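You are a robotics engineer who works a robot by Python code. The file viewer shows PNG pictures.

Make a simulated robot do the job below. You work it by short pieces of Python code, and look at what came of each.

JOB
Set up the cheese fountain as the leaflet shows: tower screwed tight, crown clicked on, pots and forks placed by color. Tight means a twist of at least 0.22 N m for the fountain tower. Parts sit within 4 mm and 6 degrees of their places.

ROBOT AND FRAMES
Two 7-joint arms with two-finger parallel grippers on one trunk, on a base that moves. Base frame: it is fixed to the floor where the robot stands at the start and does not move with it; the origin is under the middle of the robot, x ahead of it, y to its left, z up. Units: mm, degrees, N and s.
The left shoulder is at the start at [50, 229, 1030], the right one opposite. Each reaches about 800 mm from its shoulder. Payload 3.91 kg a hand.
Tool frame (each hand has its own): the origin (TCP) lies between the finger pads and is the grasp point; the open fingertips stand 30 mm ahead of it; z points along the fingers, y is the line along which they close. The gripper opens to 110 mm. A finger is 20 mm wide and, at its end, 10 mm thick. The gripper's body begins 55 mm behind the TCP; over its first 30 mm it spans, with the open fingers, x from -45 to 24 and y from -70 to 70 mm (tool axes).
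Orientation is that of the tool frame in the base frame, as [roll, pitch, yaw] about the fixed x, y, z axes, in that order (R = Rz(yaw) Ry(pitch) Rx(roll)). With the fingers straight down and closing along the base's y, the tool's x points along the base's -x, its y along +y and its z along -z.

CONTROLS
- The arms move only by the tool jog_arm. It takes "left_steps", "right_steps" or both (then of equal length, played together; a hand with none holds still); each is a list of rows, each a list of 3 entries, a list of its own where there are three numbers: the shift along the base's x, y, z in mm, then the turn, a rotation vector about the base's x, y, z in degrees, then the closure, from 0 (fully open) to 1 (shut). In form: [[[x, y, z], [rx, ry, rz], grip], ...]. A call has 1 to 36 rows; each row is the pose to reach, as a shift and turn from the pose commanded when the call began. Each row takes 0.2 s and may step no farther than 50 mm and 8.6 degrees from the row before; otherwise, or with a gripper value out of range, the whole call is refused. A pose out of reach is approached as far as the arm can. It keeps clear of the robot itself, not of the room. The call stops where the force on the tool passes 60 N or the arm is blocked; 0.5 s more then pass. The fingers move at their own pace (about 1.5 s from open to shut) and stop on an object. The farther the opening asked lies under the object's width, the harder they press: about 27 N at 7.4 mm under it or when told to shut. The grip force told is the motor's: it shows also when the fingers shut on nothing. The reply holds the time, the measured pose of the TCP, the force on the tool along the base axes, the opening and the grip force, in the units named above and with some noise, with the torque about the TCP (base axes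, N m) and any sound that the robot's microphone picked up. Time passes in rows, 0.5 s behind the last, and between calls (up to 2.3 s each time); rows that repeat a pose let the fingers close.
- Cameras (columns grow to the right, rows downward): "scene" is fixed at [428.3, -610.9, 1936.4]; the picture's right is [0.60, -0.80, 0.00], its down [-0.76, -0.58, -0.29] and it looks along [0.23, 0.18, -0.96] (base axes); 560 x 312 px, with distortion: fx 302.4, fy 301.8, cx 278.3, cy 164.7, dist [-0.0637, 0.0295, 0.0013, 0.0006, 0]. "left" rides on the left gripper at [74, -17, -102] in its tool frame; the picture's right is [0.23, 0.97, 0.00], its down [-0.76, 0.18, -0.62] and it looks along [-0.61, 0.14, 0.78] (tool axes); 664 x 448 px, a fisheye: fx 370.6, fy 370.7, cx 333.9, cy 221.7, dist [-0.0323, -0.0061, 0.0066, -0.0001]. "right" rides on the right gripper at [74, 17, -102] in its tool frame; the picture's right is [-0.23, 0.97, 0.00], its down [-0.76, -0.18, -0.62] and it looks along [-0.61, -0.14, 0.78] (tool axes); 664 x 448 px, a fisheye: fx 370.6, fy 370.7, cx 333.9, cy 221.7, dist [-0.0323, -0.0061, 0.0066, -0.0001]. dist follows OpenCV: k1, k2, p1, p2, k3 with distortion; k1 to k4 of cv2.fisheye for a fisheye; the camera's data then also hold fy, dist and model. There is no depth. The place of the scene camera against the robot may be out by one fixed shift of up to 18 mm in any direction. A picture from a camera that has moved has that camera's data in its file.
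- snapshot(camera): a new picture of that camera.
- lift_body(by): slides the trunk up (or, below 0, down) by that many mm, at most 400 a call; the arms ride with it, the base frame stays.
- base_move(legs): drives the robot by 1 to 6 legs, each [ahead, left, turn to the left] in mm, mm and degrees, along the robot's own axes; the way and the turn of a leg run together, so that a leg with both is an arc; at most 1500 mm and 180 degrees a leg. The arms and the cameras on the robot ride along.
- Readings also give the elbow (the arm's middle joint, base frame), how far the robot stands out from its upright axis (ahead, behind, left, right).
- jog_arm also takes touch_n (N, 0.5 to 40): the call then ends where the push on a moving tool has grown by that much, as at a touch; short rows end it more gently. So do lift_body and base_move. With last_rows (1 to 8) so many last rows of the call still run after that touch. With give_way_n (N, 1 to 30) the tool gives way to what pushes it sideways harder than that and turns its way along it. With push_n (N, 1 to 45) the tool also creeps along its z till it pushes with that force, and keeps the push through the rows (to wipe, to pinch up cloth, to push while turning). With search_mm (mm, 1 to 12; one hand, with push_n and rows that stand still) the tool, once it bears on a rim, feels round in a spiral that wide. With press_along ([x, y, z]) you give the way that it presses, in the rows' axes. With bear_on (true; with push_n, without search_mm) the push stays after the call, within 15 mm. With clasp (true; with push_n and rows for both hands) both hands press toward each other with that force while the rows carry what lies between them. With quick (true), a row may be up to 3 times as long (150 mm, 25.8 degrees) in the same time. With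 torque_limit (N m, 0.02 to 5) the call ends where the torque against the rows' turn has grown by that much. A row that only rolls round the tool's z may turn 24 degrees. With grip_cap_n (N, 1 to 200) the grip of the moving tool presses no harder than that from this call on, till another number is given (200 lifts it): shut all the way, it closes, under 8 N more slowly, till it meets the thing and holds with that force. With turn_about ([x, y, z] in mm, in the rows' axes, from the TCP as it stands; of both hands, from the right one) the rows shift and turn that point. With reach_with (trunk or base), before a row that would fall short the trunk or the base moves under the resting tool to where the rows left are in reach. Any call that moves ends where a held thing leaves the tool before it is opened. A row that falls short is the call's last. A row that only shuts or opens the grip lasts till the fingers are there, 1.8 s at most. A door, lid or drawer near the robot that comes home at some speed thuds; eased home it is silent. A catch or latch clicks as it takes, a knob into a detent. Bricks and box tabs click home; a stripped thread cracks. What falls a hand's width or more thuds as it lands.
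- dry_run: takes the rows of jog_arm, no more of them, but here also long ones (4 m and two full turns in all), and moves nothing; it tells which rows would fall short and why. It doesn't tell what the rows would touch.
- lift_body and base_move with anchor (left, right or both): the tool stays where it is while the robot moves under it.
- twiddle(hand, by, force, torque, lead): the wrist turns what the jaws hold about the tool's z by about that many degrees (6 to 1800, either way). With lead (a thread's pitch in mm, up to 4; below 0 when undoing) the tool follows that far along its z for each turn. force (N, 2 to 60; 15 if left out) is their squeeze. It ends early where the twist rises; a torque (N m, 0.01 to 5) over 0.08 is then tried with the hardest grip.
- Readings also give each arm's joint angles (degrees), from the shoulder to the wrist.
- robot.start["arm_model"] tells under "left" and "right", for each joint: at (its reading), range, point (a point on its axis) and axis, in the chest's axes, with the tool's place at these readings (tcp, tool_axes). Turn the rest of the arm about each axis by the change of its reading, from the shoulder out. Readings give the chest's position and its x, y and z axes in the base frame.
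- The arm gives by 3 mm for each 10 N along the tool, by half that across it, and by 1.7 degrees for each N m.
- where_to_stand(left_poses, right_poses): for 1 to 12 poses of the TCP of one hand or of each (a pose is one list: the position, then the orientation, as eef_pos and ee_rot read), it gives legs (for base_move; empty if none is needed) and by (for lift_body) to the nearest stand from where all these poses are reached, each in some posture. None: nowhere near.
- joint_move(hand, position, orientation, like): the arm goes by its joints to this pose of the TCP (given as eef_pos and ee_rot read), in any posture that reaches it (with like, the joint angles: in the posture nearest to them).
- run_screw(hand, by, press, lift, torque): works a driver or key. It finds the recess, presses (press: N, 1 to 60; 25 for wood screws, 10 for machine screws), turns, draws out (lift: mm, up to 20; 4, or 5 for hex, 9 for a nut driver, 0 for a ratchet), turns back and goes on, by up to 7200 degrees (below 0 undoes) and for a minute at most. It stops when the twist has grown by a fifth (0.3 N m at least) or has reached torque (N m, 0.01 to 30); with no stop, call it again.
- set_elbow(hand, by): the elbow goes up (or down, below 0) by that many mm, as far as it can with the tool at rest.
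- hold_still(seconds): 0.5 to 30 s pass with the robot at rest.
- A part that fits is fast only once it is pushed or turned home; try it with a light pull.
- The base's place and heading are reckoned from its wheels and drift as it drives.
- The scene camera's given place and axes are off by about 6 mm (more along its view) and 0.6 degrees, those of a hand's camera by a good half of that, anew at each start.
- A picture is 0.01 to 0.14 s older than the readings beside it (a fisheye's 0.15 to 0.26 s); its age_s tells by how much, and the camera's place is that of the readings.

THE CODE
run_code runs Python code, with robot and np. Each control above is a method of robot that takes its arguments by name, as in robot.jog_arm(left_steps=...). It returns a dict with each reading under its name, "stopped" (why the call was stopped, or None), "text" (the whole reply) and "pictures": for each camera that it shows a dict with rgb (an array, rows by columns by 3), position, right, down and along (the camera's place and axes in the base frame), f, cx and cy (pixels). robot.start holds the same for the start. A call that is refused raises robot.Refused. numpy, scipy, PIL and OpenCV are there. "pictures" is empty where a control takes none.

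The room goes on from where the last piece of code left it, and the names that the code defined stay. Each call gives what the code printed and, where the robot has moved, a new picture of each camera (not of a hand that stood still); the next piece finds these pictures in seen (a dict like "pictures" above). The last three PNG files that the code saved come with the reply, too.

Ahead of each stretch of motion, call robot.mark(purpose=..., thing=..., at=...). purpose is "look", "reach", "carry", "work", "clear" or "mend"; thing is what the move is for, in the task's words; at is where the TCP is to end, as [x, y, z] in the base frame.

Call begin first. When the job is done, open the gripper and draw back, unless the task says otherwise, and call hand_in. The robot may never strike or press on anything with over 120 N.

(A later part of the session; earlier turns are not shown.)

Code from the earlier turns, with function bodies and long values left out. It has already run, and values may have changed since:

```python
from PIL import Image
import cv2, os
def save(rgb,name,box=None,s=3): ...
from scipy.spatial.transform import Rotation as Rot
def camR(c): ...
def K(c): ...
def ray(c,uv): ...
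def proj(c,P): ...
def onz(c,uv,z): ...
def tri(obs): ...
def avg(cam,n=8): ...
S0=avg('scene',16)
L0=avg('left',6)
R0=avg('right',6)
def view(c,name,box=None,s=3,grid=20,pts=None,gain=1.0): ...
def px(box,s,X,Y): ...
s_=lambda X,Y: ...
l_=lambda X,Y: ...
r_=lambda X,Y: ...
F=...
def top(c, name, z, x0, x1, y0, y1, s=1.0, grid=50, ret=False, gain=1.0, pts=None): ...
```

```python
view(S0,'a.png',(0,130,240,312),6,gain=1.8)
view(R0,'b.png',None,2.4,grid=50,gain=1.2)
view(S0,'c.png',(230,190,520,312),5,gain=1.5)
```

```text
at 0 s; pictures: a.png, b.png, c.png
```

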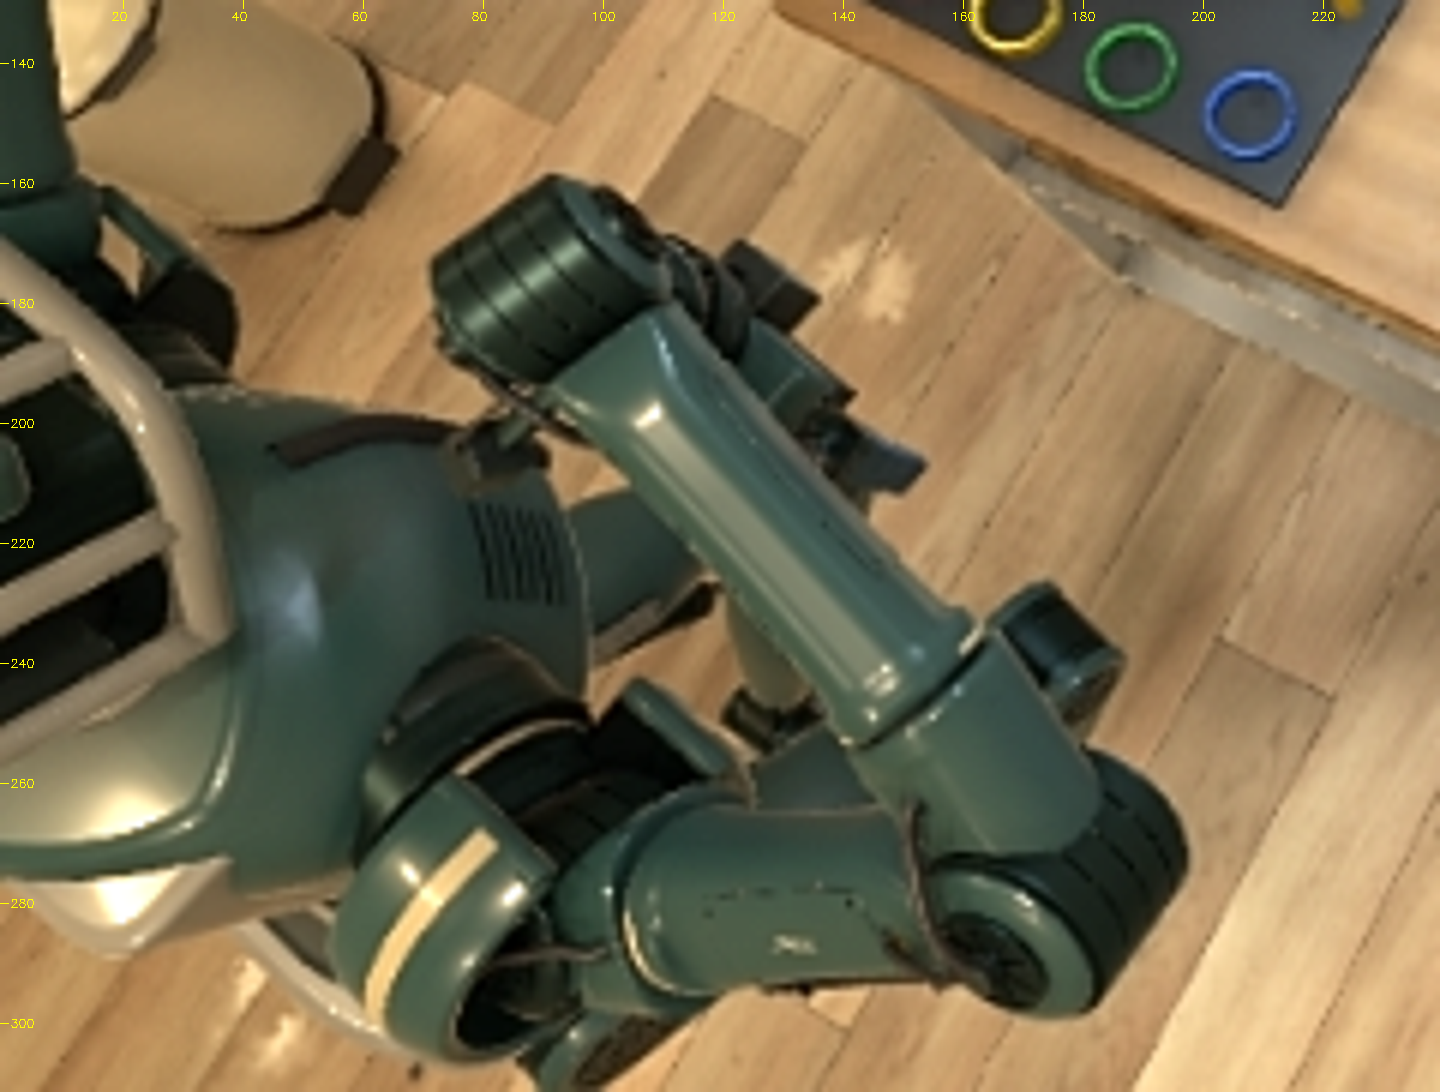

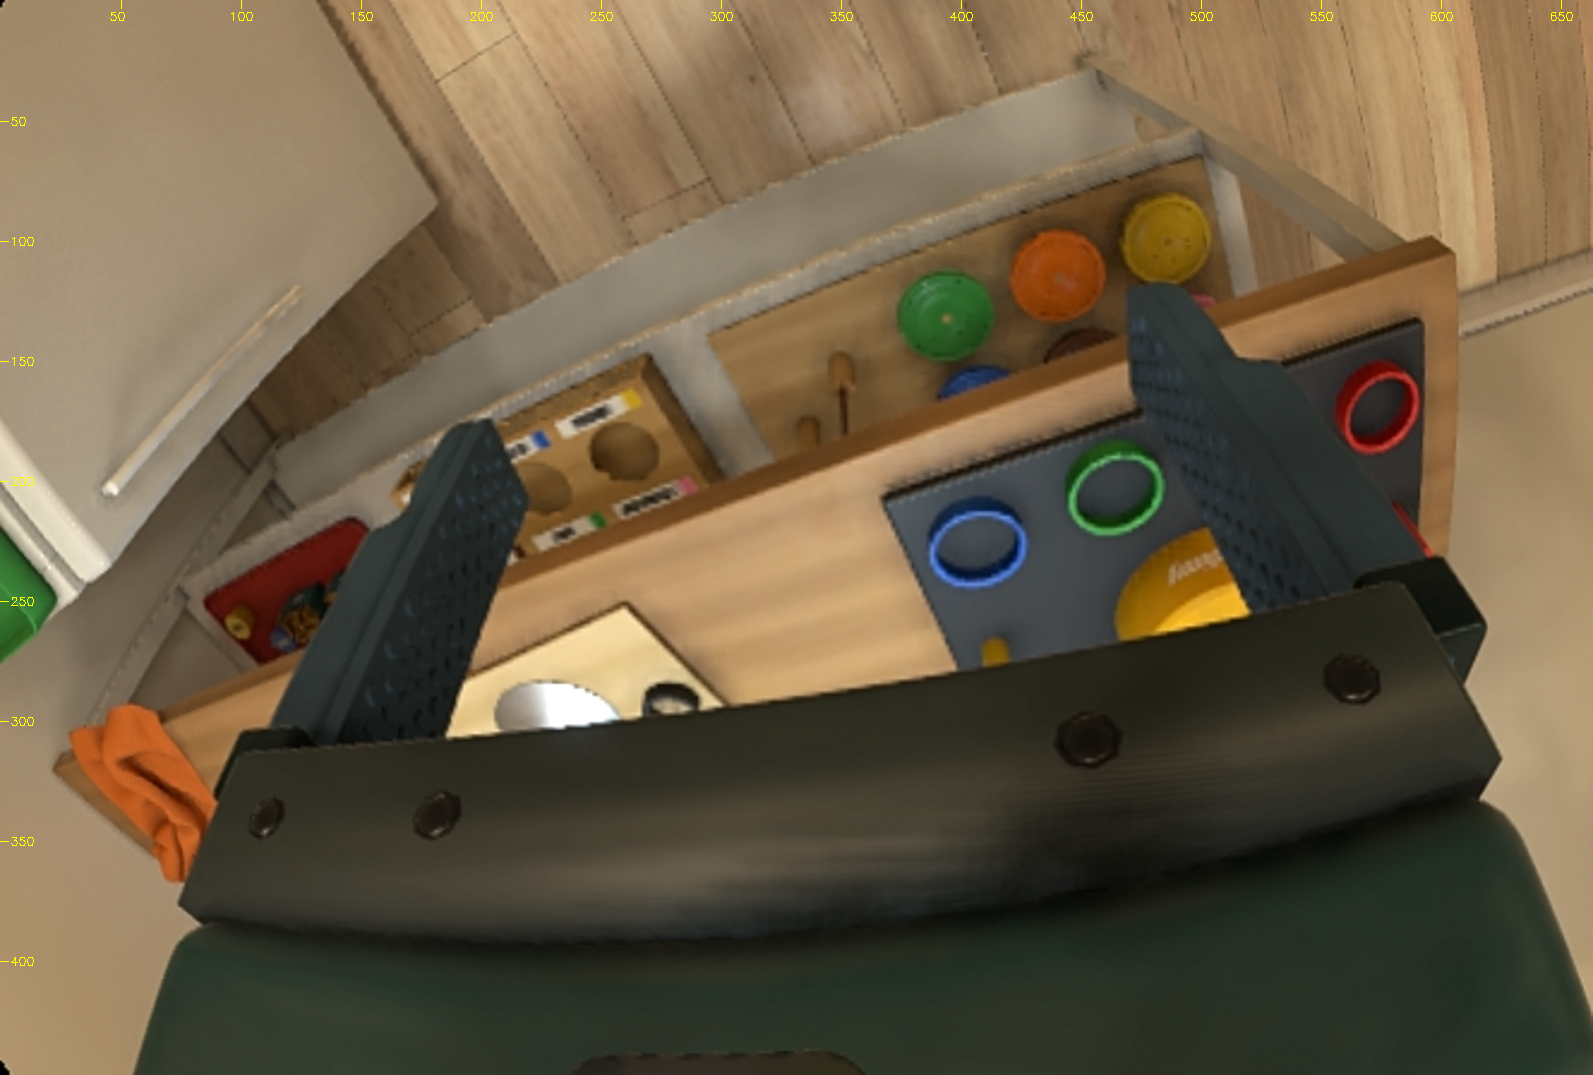

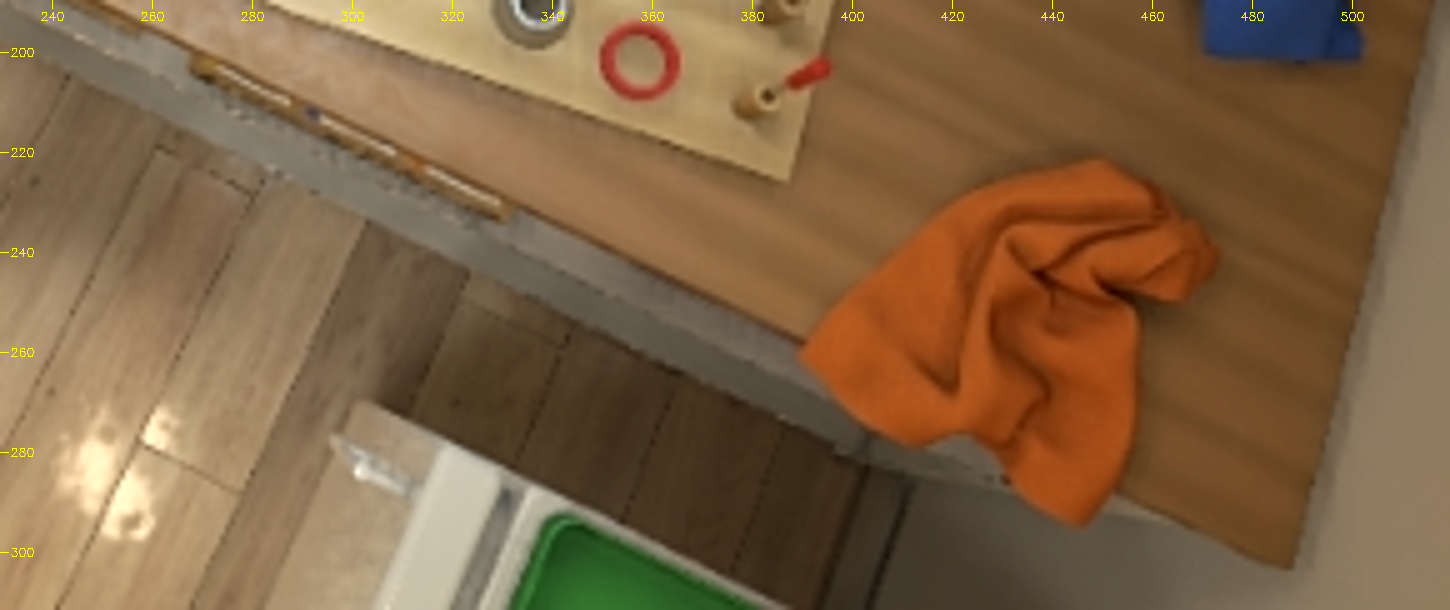

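```python
TH=np.radians(10.9)
U=np.array([np.cos(TH),np.sin(TH),0]);V=np.array([-np.sin(TH),np.cos(TH),0])
def uv(P): P=np.array(P,float); return np.array([P[...,:2]@U[:2],P[...,:2]@V[:2]]).T
def xy(u,v): return (u*U+v*V)[:2]
rb=lambda X,Y:px((0,0),2.4,X,Y)
sc_=lambda X,Y:px((230,190),5,X,Y)
sa_=lambda X,Y:px((0,130),6,X,Y)
for n,o in {'fridge foot':[(R0,rb(438,205)),(S0,sc_(362,400))],'fridge top':[(R0,rb(110,562)),(S0,sc_(445,445))],
 'handle top':[(R0,rb(108,492)),(S0,sc_(362,470))],'leg L':[(R0,rb(1092,62)),(S0,sa_(1125,285))],'top L':[(R0,rb(1455,255)),(S0,sa_(775,12))],'top R':[(R0,rb(55,770)),(S0,sc_(1293,568))],
 'box':[(R0,rb(645,356)),(S0,sc_(192,62))]}.items():
    P,e=tri(o);print(n,P,uv(P),e)
for p in [(1000,95),(700,215),(400,375)]:
    P=onz(R0,rb(*p),40);print('shelf',P,uv(P))
P=onz(S0,sa_(380,150),0);print('bin',P,uv(P))
top(S0,'a.png',0,-500,900,-1100,900,0.7,100,gain=1.8)
print(robot.where_to_stand(right_poses=[[680,15,1100,180,0,180],[1045,-475,990,180,0,180]]))
```

```text
fridge foot [ 449.3 -773.8   -9.4] [ 294.9 -844.8] [array([1. , 1.1]), array([-0.2,  1. ])]
fridge top [ 449.  -768.8  821. ] [ 295.5 -839.9] [array([1.8, 1.8]), array([-0.4,  1.5])]
handle top [ 399.5 -733.8  807.1] [ 253.6 -796.1] [array([2.2, 2.3]), array([-0.5,  1.8])]
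leg L [470.2 215.3 -81.8] [502.5 122.5] [array([-0.5, -0.3]), array([-0.1, -0.3])]
top L [446.9 205.6 776.2] [477.7 117.4] [array([-4.4,  0.3]), array([-1.8, -0.8])]
top R [  749.3 -1320.2   771. ] [  486.1 -1438.1] [array([0.7, 0.7]), array([-0.,  1.])]
box [ 603.8 -411.8  404.9] [ 515.  -518.5] [array([3. , 2.5]), array([-0.,  2.])]
shelf [479.8  46.6  40. ] [479.9 -45. ]
shelf [ 565.1 -387.3   40. ] [ 481.7 -487.2]
shelf [ 677.9 -935.2   40. ] [  488.8 -1046.5]
bin [ 58.9 989.1   0. ] [244.9 960.2]
{'stopped': None, 'text': 'legs: None\nby: None', 'legs': None, 'by': None, 'pictures': {}}
at 0 s; pictures: scene, a.png
```

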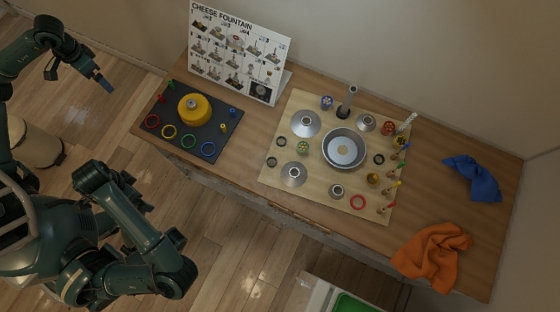

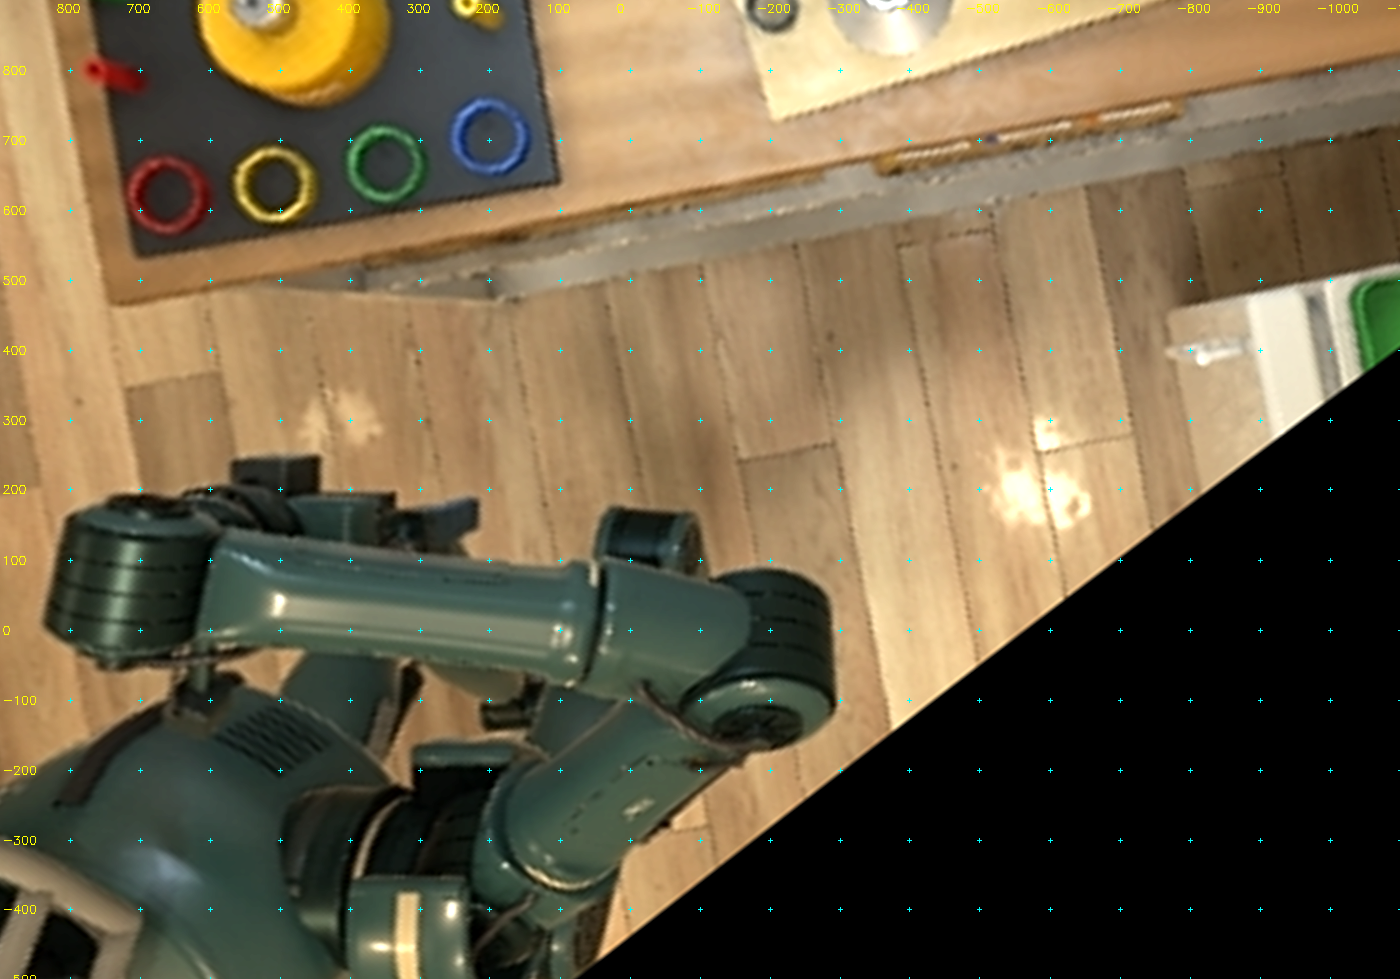

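```python
from scipy.optimize import least_squares
AM=robot.start['arm_model']
def rodr(a,t):
    a=np.array(a,float);a=a/np.linalg.norm(a);Kk=np.array([[0,-a[2],a[1]],[a[2],0,-a[0]],[-a[1],a[0],0]])
    return np.eye(3)+np.sin(t)*Kk+(1-np.cos(t))*Kk@Kk
def fk(h,q):
    m=AM[h];R=np.eye(3);t=np.zeros(3);pts=[];axs=[]
    for i in range(7):
        p=np.array(m['point'][i]);pts.append(R@p+t);axs.append(R@np.array(m['axis'][i]))
        Ri=rodr(m['axis'][i],np.radians(q[i]-m['at'][i]))
        t=t+R@(p-Ri@p);R=R@Ri
    return R@np.array(m['tcp'])+t,R@np.array(m['tool_axes']).T,np.array(pts),np.array(axs)
def ik(h,P,R,q0,margin=3,it=60):
    rg=np.array(AM[h]['range']);lo=rg[:,0]+margin;hi=rg[:,1]-margin
    q=np.clip(np.array(q0,float),lo,hi)
    for k in range(it):
        p,r,pts,ax=fk(h,q)
        e=np.r_[P-p,200*Rot.from_matrix(R@r.T).as_rotvec()]
        if np.linalg.norm(e)<0.3: break
        J=np.r_[np.cross(ax,p-pts).T,200*ax.T]
        n=np.linalg.norm(e); 
        if n>80: e=e*80/n
        w=np.ones(7)
        for _ in range(3):
            Jw=J*w
            dq=np.degrees(Jw.T@np.linalg.solve(Jw@Jw.T+100*np.eye(6),e))*w
            b=((q+dq>hi)|(q+dq<lo))&(w>0)&((q>=hi-1e-6)|(q<=lo+1e-6))
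            if not b.any(): break
            w[b]=0
        q=np.clip(q+dq,lo,hi)
    p,r,pts,ax=fk(h,q)
    return q,np.linalg.norm(np.r_[P-p,200*Rot.from_matrix(R@r.T).as_rotvec()]),pts
def Rz(a): return rodr([0,0,1],np.radians(a))
def toolR(az,tilt,cam='up'):
    # az: heading the fingers lean to; tilt from straight down; cam 'up': camera on the far/upper side
    a=np.radians(az);t=np.radians(tilt);f=np.array([np.cos(a),np.sin(a),0])
    z=f*np.sin(t)-np.array([0,0,np.cos(t)]);x=f*np.cos(t)+np.array([0,0,np.sin(t)])
    if cam!='up': x=-x
    return np.c_[x,np.cross(z,x),z]
print(fk('right',np.zeros(7))[2],fk('right',np.zeros(7))[0],fk('right',np.zeros(7))[3].round(2))
for h in ['left','right']:
  print(h,robot.where_to_stand(**{h+'_poses':[[1045,-475,990,180,0,180]]})['text'])
  print(h,robot.where_to_stand(**{h+'_poses':[[910,-565,860,180,0,180],[680,15,1100,180,0,180]]})['text'])
```

```text
[[  50.  -164.6    0. ]
 [  50.  -229.     0. ]
 [  50.  -229.   -93. ]
 [  70.1 -229.  -310. ]
 [  50.2 -229.  -406. ]
 [  50.1 -228.9 -610. ]
 [  50.1 -228.9 -665. ]] [  50.1 -228.9 -800. ] [[ 0. -1.  0.]
 [-1.  0. -0.]
 [ 0. -0. -1.]
 [-0. -1.  0.]
 [ 0.  0. -1.]
 [-0. -1. -0.]
 [ 0. -0. -1.]]
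left legs: None
by: None
left legs: [[225.0, -450.0, 0.0], [0.0, 0.0, -60.0]]
by: 100.0
right legs: None
by: None
right legs: [[225.0, -300.0, 0.0], [0.0, 0.0, 60.0]]
by: 100.0
at 0 s; pictures: scene
```

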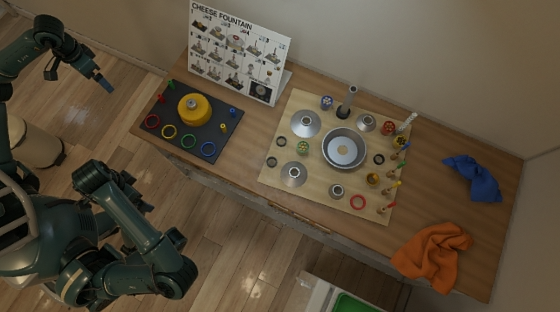

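```python
for h in ['right','left']:
  for v in [-300,-600]:
    for u in [780,820,850,880,900,920,940,960]:
        p=xy(u,v)
        r=robot.where_to_stand(**{h+'_poses':[[p[0],p[1],900,180,0,180]]})
        print(h,u,v,r['legs'],r['by'], uv(r['legs'][0][:2]) if r['legs'] else None)
```

```text
right 780 -300 [[150.0, 0.0, 0.0], [0.0, 0.0, 60.0]] 0.0 [147.3 -28.4]
right 820 -300 [[150.0, -75.0, 0.0], [0.0, 0.0, 60.0]] 0.0 [ 133.1 -102. ]
right 850 -300 [[150.0, -75.0, 0.0], [0.0, 0.0, 60.0]] 0.0 [ 133.1 -102. ]
right 880 -300 [[225.0, -300.0, 0.0], [0.0, 0.0, 90.0]] 0.0 [ 164.2 -337.1]
right 900 -300 [[225.0, -300.0, 0.0], [0.0, 0.0, 90.0]] 0.0 [ 164.2 -337.1]
right 920 -300 [[225.0, -300.0, 0.0], [0.0, 0.0, 90.0]] 0.0 [ 164.2 -337.1]
right 940 -300 [[525.0, 525.0, 0.0], [0.0, 0.0, 15.0]] 0.0 [614.8 416.3]
right 960 -300 [[525.0, 525.0, 0.0], [0.0, 0.0, 15.0]] 0.0 [614.8 416.3]
right 780 -600 [[225.0, -300.0, 0.0], [0.0, 0.0, 30.0]] 0.0 [ 164.2 -337.1]
right 820 -600 [[225.0, -300.0, 0.0], [0.0, 0.0, 60.0]] 0.0 [ 164.2 -337.1]
right 850 -600 [[225.0, -300.0, 0.0], [0.0, 0.0, 60.0]] 0.0 [ 164.2 -337.1]
right 880 -600 [[225.0, -300.0, 0.0], [0.0, 0.0, 60.0]] 0.0 [ 164.2 -337.1]
right 900 -600 [[225.0, -300.0, 0.0], [0.0, 0.0, 60.0]] 0.0 [ 164.2 -337.1]
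right 920 -600 [[225.0, -300.0, 0.0], [0.0, 0.0, 60.0]] 0.0 [ 164.2 -337.1]
right 940 -600 None None None
right 960 -600 None None None
left 780 -300 [[225.0, -300.0, 0.0], [0.0, 0.0, -15.0]] 0.0 [ 164.2 -337.1]
left 820 -300 [[225.0, -300.0, 0.0], [0.0, 0.0, -30.0]] 0.0 [ 164.2 -337.1]
left 850 -300 [[225.0, -300.0, 0.0], [0.0, 0.0, -60.0]] 0.0 [ 164.2 -337.1]
left 880 -300 [[225.0, -300.0, 0.0], [0.0, 0.0, -60.0]] 0.0 [ 164.2 -337.1]
left 900 -300 [[225.0, -300.0, 0.0], [0.0, 0.0, -60.0]] 0.0 [ 164.2 -337.1]
left 920 -300 [[225.0, -300.0, 0.0], [0.0, 0.0, -60.0]] 0.0 [ 164.2 -337.1]
left 940 -300 [[225.0, -300.0, 0.0], [0.0, 0.0, -60.0]] 0.0 [ 164.2 -337.1]
left 960 -300 [[225.0, -300.0, 0.0], [0.0, 0.0, -60.0]] 0.0 [ 164.2 -337.1]
left 780 -600 [[225.0, -300.0, 0.0], [0.0, 0.0, -60.0]] 0.0 [ 164.2 -337.1]
left 820 -600 [[225.0, -375.0, 0.0], [0.0, 0.0, -60.0]] 0.0 [ 150.  -410.8]
left 850 -600 [[225.0, -450.0, 0.0], [0.0, 0.0, -60.0]] 0.0 [ 135.8 -484.4]
left 880 -600 [[225.0, -450.0, 0.0], [0.0, 0.0, -60.0]] 0.0 [ 135.8 -484.4]
left 900 -600 [[225.0, -450.0, 0.0], [0.0, 0.0, -60.0]] 0.0 [ 135.8 -484.4]
left 920 -600 [[225.0, -450.0, 0.0], [0.0, 0.0, -60.0]] 0.0 [ 135.8 -484.4]
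left 940 -600 None None None
left 960 -600 None None None
at 0 s; pictures: scene
```

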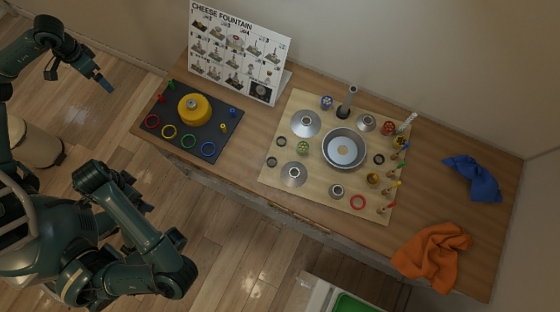

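```python
def RfromE(e): return Rot.from_euler('xyz',e,degrees=True).as_matrix()
def EfromR(R): return Rot.from_matrix(R).as_euler('xyz',degrees=True)
def rv(R): return np.degrees(Rot.from_matrix(R).as_rotvec())
items={'basin':(850,-545,850,None,30),'seal':(768,-730,835,None,0),'auger':(1110,-703,980,None,50),'tower':(1046,-476,975,None,0),
 'towerUp':(680,15,1270,None,0),'towerDn':(680,15,1080,None,0),'sealP':(680,15,920,None,0),
 'big':(912,-382,850,None,55),'med':(712,-471,850,None,55),'small':(1067,-579,850,None,55),'cap':(754,-642,850,None,55),'crown':(872,-724,840,None,45),
 'sp1':(698,-372,830,None,55),'sp2':(790,-350,830,None,55),'sp3':(960,-703,830,None,55),'topP':(680,15,1130,None,55),'lowP':(680,15,960,None,55),
 'ypot':(1063,-727,860,None,45),'rpot':(1086,-661,860,None,45),'rring':(534,128,860,None,45),'bring':(583,-140,860,None,45),
 'rfork':(788,-815,950,None,45),'bfork':(1002,-745,950,None,45),'gh':(709,172,960,20,45),'rh':(634,158,960,40,45),'bh':(761,-127,960,None,45)}
rng=np.random.default_rng(0)
def best(h,P,R,n=10):
    rg=np.array(AM[h]['range']);o=None
    for i in range(n):
        q0=np.array([90,50,-50,50,0,60,0])+rng.normal(0,35,7)
        q,e,pts=ik(h,P,R,q0,margin=5)
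        if e<1:
            m=min(np.min((q-rg[:,0])[[0,1,2,4,5,6]]),np.min((rg[:,1]-q)[[0,1,2,4,5,6]]))
            if o is None or m>o[0]: o=(m,q,pts[3])
    return o
def test(uc,vc,hd,zc,verbose=True):
    c=np.r_[xy(uc,vc),zc];Rb=Rz(hd);sh=c+Rb@[50,-229,0];print('stand',c,hd,'sh',sh)
    for k,(x,y,z,az,t) in items.items():
        P=np.array([x,y,z],float)
        a=np.degrees(np.arctan2(y-sh[1],x-sh[0])) if az is None else az
        R=toolR(a,t);w=P-190*R[:,2]
        o=best('right',Rb.T@(P-c),Rb.T@R,6)
        print('%8s az %4d d %4d'%(k,a,np.linalg.norm(w-sh)),None if o is None else (int(o[0]),o[1].round(),(Rb@o[2]+c).round()))
test(160,-420,62,1130)
```

```text
stand [ 236.5 -382.2 1130. ] 62 sh [ 462.2 -445.5 1130. ]
   basin az  -14 d  326 (21, array([  45.,  126.,  -96.,  123., -138.,   40.,  110.]), array([ 639., -673., 1245.]))
    seal az  -42 d  430 (31, array([139.,  62.,  88.,  98.,  69.,  47., -48.]), array([ 751., -507., 1225.]))
   auger az  -21 d  552 (31, array([ -5., 116., -76.,  58., -32.,   9.,  26.]), array([ 723., -568., 1246.]))
   tower az   -2 d  585 (26, array([-39., 120., -33.,  41., -13.,  73.,   5.]), array([ 753., -480., 1233.]))
 towerUp az   64 d  606 None
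 towerDn az   64 d  528 (5, array([ 97.,  30., -74.,  68., -92., 110.,  36.]), array([ 713., -266., 1168.]))
   sealP az   64 d  509 (36, array([ 100.,   32., -111.,   74.,  -78.,   78.,   37.]), array([ 720., -277., 1170.]))
     big az    8 d  344 (34, array([-19., 113., -41., 119.,   3., -57., -33.]), array([ 742., -539., 1227.]))
     med az   -5 d  195 None
   small az  -12 d  494 (39, array([-13., 108., -59.,  80.,  10., -27., -26.]), array([ 740., -563., 1203.]))
     cap az  -33 d  260 (30, array([  14.,  116., -105.,  137.,   -0.,  -77.,   -1.]), array([ 700., -609., 1245.]))
   crown az  -34 d  393 (28, array([ -7., 119., -94., 107.,  -7., -34.,  16.]), array([ 718., -565., 1260.]))
     sp1 az   17 d  211 None
     sp2 az   16 d  266 (38, array([ 24.,  96., -80., 136.,  -9., -77., -50.]), array([ 735., -593., 1143.]))
     sp3 az  -27 d  447 (36, array([  18.,  111., -100.,   93.,    3.,  -38.,  -12.]), array([ 709., -613., 1217.]))
    topP az   64 d  370 (44, array([ 107.,   53.,  -90.,  113.,   57.,  -70., -116.]), array([ 761., -383., 1190.]))
    lowP az   64 d  359 (13, array([ 113.,   46., -131.,  116., -151.,   51.,  100.]), array([ 749., -355., 1207.]))
    ypot az  -25 d  546 (30, array([  74.,  110., -117.,   61., -113.,   25.,   69.]), array([ 682., -664., 1147.]))
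    rpot az  -19 d  542 (38, array([  66.,  105., -109.,   62., -114.,   25.,   71.]), array([ 703., -641., 1150.]))
   rring az   82 d  463 (23, array([  86.,   21., -110.,   89., -140.,   46.,   75.]), array([ 684., -230., 1105.]))
   bring az   68 d  236 None
   rfork az  -48 d  361 (24, array([ 75.,  53., 105., 115., 140.,  69., -65.]), array([ 768., -422., 1079.]))
   bfork az  -29 d  485 (22, array([ -9., 125., -90.,  82., -66.,  -7.,  73.]), array([ 709., -547., 1289.]))
      gh az   20 d  585 (27, array([  87.,    4.,  -92.,   41., -135.,   80.,   85.]), array([ 610., -173., 1113.]))
      rh az   40 d  522 (29, array([  88.,   14.,  -94.,   70., -135.,   78.,   85.]), array([ 654., -202., 1120.]))
      bh az   46 d  304 (42, array([  68.,   77.,  -74.,  128.,   41.,  -72., -107.]), array([ 765., -510., 1102.]))
at 0 s; pictures: none, as the robot has not moved
```

```python
ST={}
def upd(r):
    for k,v in r.items():
        if k not in('pictures','text'): ST[k]=v
    return r
def brief(r,h='right'):
    print('t',r['time'],'stop',r['stopped'],'pos',np.array(r[h+'_eef_pos']),'rot',np.array(r[h+'_ee_rot']),'F',np.array(r[h+'_wrist_force']),'T',r[h+'_ft_torque'],'w',r[h+'_width'],'g',r[h+'_grip_force'])
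    print('  q',np.array(r[h+'_joint angles']).round(),'elbow',np.array(r[h+'_elbow']).round(),'chest',np.array(r['chest position']))
    for l in r['text'].split('\n'):
        if not any(l.startswith(p) for p in ['time','left_','right_','trunk','robot x','stands','chest']): print('  >',l)
c=xy(155,-420);hd=62
d=np.r_[c-np.array([0.9,-0.3]),0]
v=Rz(-hd/2)@d/(np.sin(np.radians(hd/2))/np.radians(hd/2))
print(c,v)
robot.mark(purpose='reach',thing='fountain parts',at=[535,-200,1290])
r=upd(robot.lift_body(by=170));brief(r)
r=upd(robot.base_move(legs=[[float(v[0]),float(v[1]),hd]]));print(r['text'])
```

```text
[ 231.6 -383.1] [   0.6 -469.5    0. ]
t 2.7 stop None pos [ 301.7 -181.  1292.2] rot [-179.9    0.  -180. ] F [ 0.4 -0.6  0.3] T [-0.02, 0.0, 0.0] w 110.1 g 0.1
  q [ 127.   46.  -76.  110.  -48.  115. -102.] elbow [ 230. -437. 1342.] chest [   1.    -0.5 1200.2]
time: 7.4
left_eef_pos: [323.8, 126.1, 1324.2]
left_ee_rot: [-180.0, -0.1, -118.3]
left_wrist_force: [0.0, -0.3, 0.0]
left_ft_torque: [0.0, -0.03, 0.0]
left_width: 110.1
left_grip_force: 0.0
left_joint angles: [127.8, 23.0, -95.1, 60.1, -63.4, 115.3, -138.3]
left_elbow: [78.8, 16.2, 1379.3]
right_eef_pos: [538.9, -209.8, 1292.0]
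right_ee_rot: [-179.9, 0.0, -118.3]
right_wrist_force: [0.8, 0.3, -0.5]
right_ft_torque: [0.0, -0.01, -0.01]
right_width: 110.1
right_grip_force: 0.1
right_joint angles: [127.2, 45.9, -76.3, 110.2, -47.9, 115.2, -102.4]
right_elbow: [727.0, -393.5, 1343.0]
trunk travel left (down, up): [-419.0, 84.0]
robot x, y, heading: [235.2, -387.8, 61.6]
stands out: [543.0, 295.0, 397.0, 503.0]
chest position: [237.2, -389.1, 1200.1]
chest axes: [[0.4737, 0.8807, -0.0002], [-0.8807, 0.4737, -0.0002], [-0.0001, 0.0003, 1.0]]
cut short: leg 1
at 7 s; pictures: scene, right, left
```

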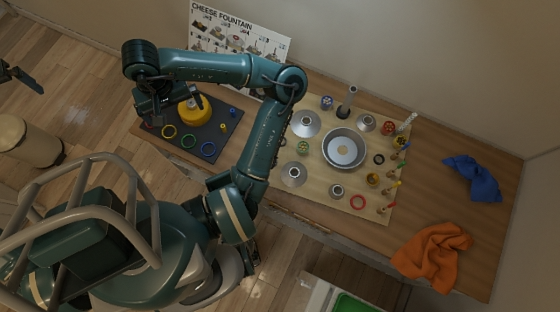

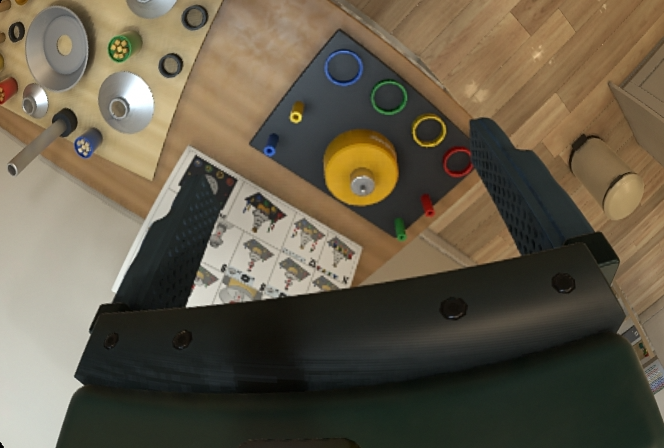

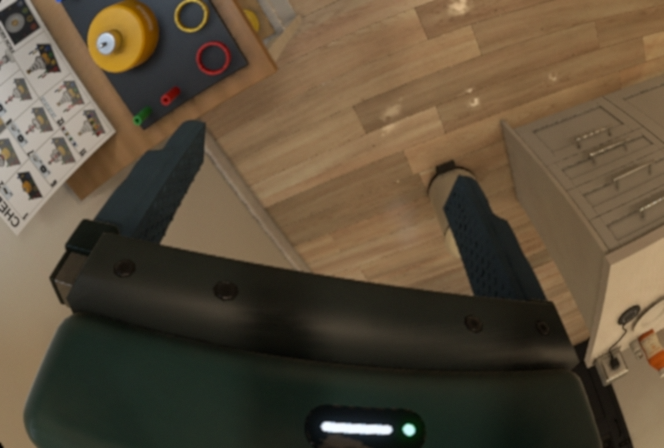

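```python
print(r['stopped'],{k:v for k,v in r.items() if k not in ('text','pictures') and not k.startswith(('left','right'))})
S1=avg('scene',8);L1=avg('left',6);R1=avg('right',6)
view(S1,'a.png',(130,150,330,312),6,gain=1.8)
view(R1,'b.png',(160,20,500,320),4)
view(R1,'c.png',(0,0,230,200),6)
```

```text
None {'stopped': None, 'time': 7.4, 'trunk travel left (down, up)': [-419.0, 84.0], 'robot x, y, heading': [235.2, -387.8, 61.6], 'stands out': [543.0, 295.0, 397.0, 503.0], 'chest position': [237.2, -389.1, 1200.1], 'chest axes': [[0.4737, 0.8807, -0.0002], [-0.8807, 0.4737, -0.0002], [-0.0001, 0.0003, 1.0]], 'cut short': 'leg 1'}
at 7 s; pictures: a.png, b.png, c.png
```

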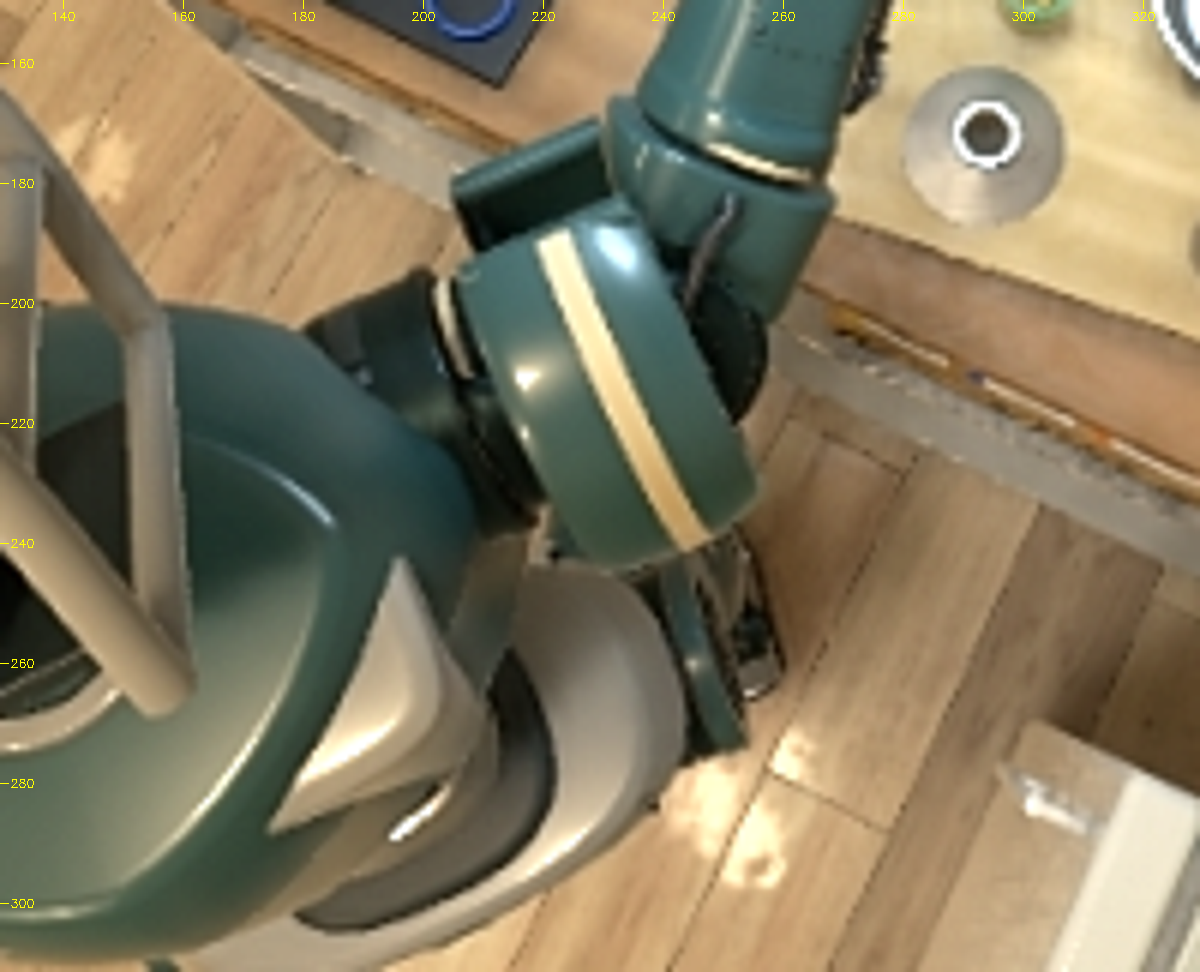

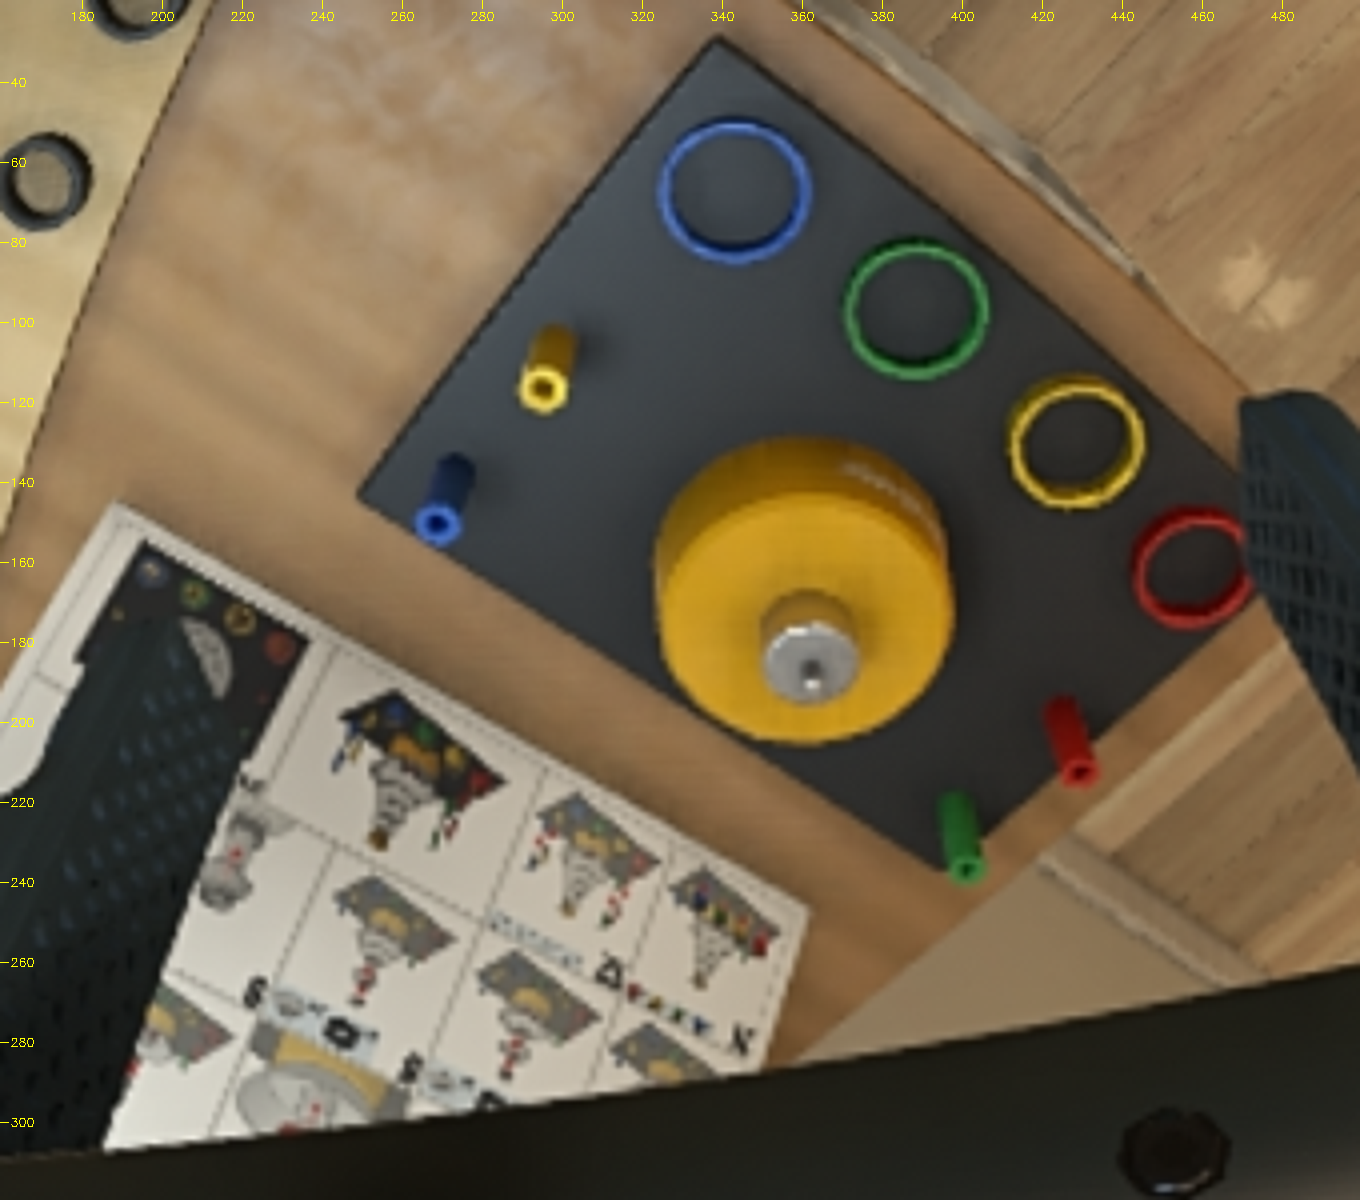

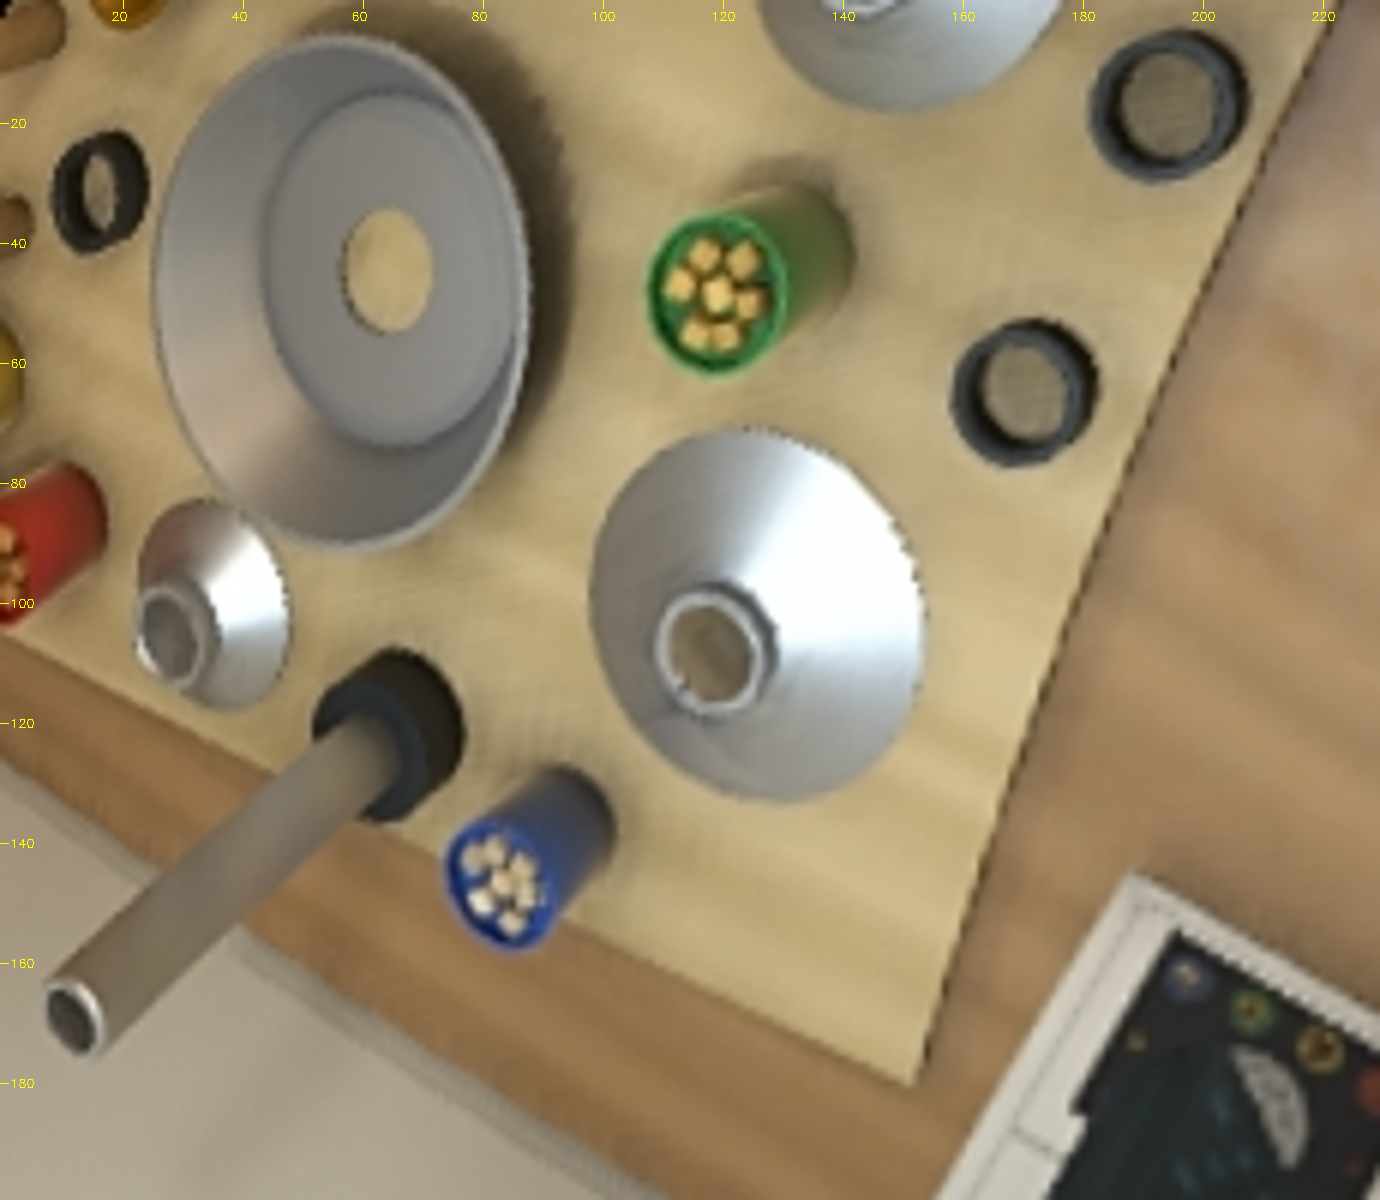

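```python
from scipy.spatial.transform import Slerp
from scipy.ndimage import gaussian_filter1d
CMD={h:[np.array(ST[h+'_eef_pos'],float),RfromE(ST[h+'_ee_rot']),0.0] for h in ['left','right']}
def meas(h): return np.array(ST[h+'_eef_pos'],float),RfromE(ST[h+'_ee_rot'])
def G(w): return float(np.clip(1-w/110.,0,1))
def plan(h,wps,vmax=42,wmax=7.6,rnd=25,n=None,ease=2.0,start=None,end_ease=None):
    # wps: list of (pos,R,grip) (None = keep); returns poses row by row
    p0,R0,g0=CMD[h] if start is None else start
    Ps=[np.array(p0,float)];Rs=[R0];Gs=[g0]
    for w in wps:
        w=list(w)+[None]*(3-len(w))
        Ps.append(Ps[-1] if w[0] is None else np.array(w[0],float));Rs.append(Rs[-1] if w[1] is None else w[1]);Gs.append(Gs[-1] if w[2] is None else w[2])
    Ps=np.array(Ps)
    seg=[max(np.linalg.norm(Ps[i+1]-Ps[i])/vmax,np.linalg.norm(rv(Rs[i+1]@Rs[i].T))/wmax,1e-3) for i in range(len(Ps)-1)]
    T=np.r_[0,np.cumsum(seg)];M=600;t=np.linspace(0,T[-1],M)
    P=np.stack([np.interp(t,T,Ps[:,i]) for i in range(3)],1);g=np.interp(t,T,Gs)
    q=Slerp(T,Rot.from_matrix(np.array(Rs)))(t).as_quat()
    for i in range(1,M):
        if q[i]@q[i-1]<0:q[i]=-q[i]
    if len(wps)>1 and rnd>0:
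        sg=min(rnd/vmax/(T[-1]/M),M/5)
        def sm(A):
            E=np.r_[2*A[0]-A[:0:-1],A,2*A[-1]-A[-2::-1]]
            return gaussian_filter1d(E,sg,axis=0)[M-1:2*M-1]
        P=sm(P);q=sm(q)
    e1=ease;e2=ease if end_ease is None else end_ease
    if n is None: n=max(2,int(np.ceil(T[-1]+(e1+e2)/2)))
    x=np.linspace(0,n,1000);sp=np.minimum(1,np.minimum((x+1e-6)/max(e1,1e-6),(n-x+1e-6)/max(e2,1e-6)));s=np.cumsum(sp);s=(s-s[0])/(s[-1]-s[0])
    tt=np.interp(np.arange(1,n+1),x,s)*T[-1]
    out=[]
    for a in tt:
        qq=np.array([np.interp(a,t,q[:,i]) for i in range(4)])
        out.append((np.array([np.interp(a,t,P[:,i]) for i in range(3)]),Rot.from_quat(qq).as_matrix(),float(np.interp(a,t,g))))
    out[-1]=(Ps[-1],Rs[-1],Gs[-1])
    return out
def rows(h,poses):
    p0,R0,_=CMD[h]
    return [[[float(x) for x in p-p0],[float(x) for x in rv(R@R0.T)],float(np.clip(g,0,1))] for p,R,g in poses]
def dry(h,poses):
    r=robot.dry_run(**{h+'_steps':rows(h,poses)});print(len(poses),'rows:',r['text']);return r
def run(right=None,left=None,quiet=False,**kw):
    a={}
    if right is not None:a['right_steps']=rows('right',right)
    if left is not None:a['left_steps']=rows('left',left)
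    r=upd(robot.jog_arm(**a,**kw))
    for h,ps in (('right',right),('left',left)):
        if ps is None: continue
        p,R=meas(h)
        if r['stopped'] or 'push_n' in kw or 'give_way_n' in kw or np.linalg.norm(p-ps[-1][0])>6: CMD[h]=[p,R,ps[-1][2]]
        else: CMD[h]=[np.array(ps[-1][0]),ps[-1][1],ps[-1][2]]
        if not quiet: brief(r,h);print('  err',p-ps[-1][0],rv(R@ps[-1][1].T))
    return r
def go(wps,h='right',hold=0,kw={},**k):
    ps=plan(h,wps,**k);ps+= [ps[-1]]*hold
    return run(**{h:ps},**kw)
CAMT={'left':(np.array([74,-17,-102.]),),'right':(np.array([74,17,-102.]),)}
def camrel(h,c):
    p,R=meas(h);return R.T@(c['position']-p),camR(c)@R
CREL={'left':camrel('left',L1),'right':camrel('right',R1)}
np.set_printoptions(precision=3);print(CREL);np.set_printoptions(precision=1)
def vcam(h,p,R):
    c=dict(R1);t,M=CREL[h];c['position']=np.array(p)+R@t;A=M@R.T;c['right'],c['down'],c['along']=A;return c
r1=lambda X,Y:px((160,20),4,X,Y)
LF=[tri([(S0,s_(408,495)),(R1,r1(810,908))]),tri([(S0,s_(1005,750)),(R1,r1(116,502))]),tri([(S0,s_(1130,270)),(R1,(110,293))])]
print(LF)
print(tri([(S0,s_(427,718)),(R1,r1(812,680)),(L1,(106,43.5))]))
```

```text
{'left': (array([  73.826,  -17.622, -101.871]), array([[ 0.229,  0.973,  0.002],
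       [-0.759,  0.18 , -0.626],
       [-0.61 ,  0.142,  0.78 ]])), 'right': (array([  71.853,   15.992, -100.928]), array([[-0.226,  0.974,  0.   ],
       [-0.762, -0.177, -0.622],
       [-0.606, -0.141,  0.783]]))}
[(array([834.8, 223.7, 739.7]), [array([-0.2, -0.1]), array([-0.3, -0.2])]), (array([ 900.2, -227.2,  784.4]), [array([0.1, 0.8]), array([-0.1,  1.6])]), (array([1044.5, -200.3, 1059.3]), [array([-0.2, -0.4]), array([-0.4, -1. ])])]
(array([681.1,  15.2, 884.5]), [array([-0.8,  0.2]), array([-2.1, -0.1]), array([0.1, 0.3])])
at 7 s; pictures: none, as the robot has not moved
```

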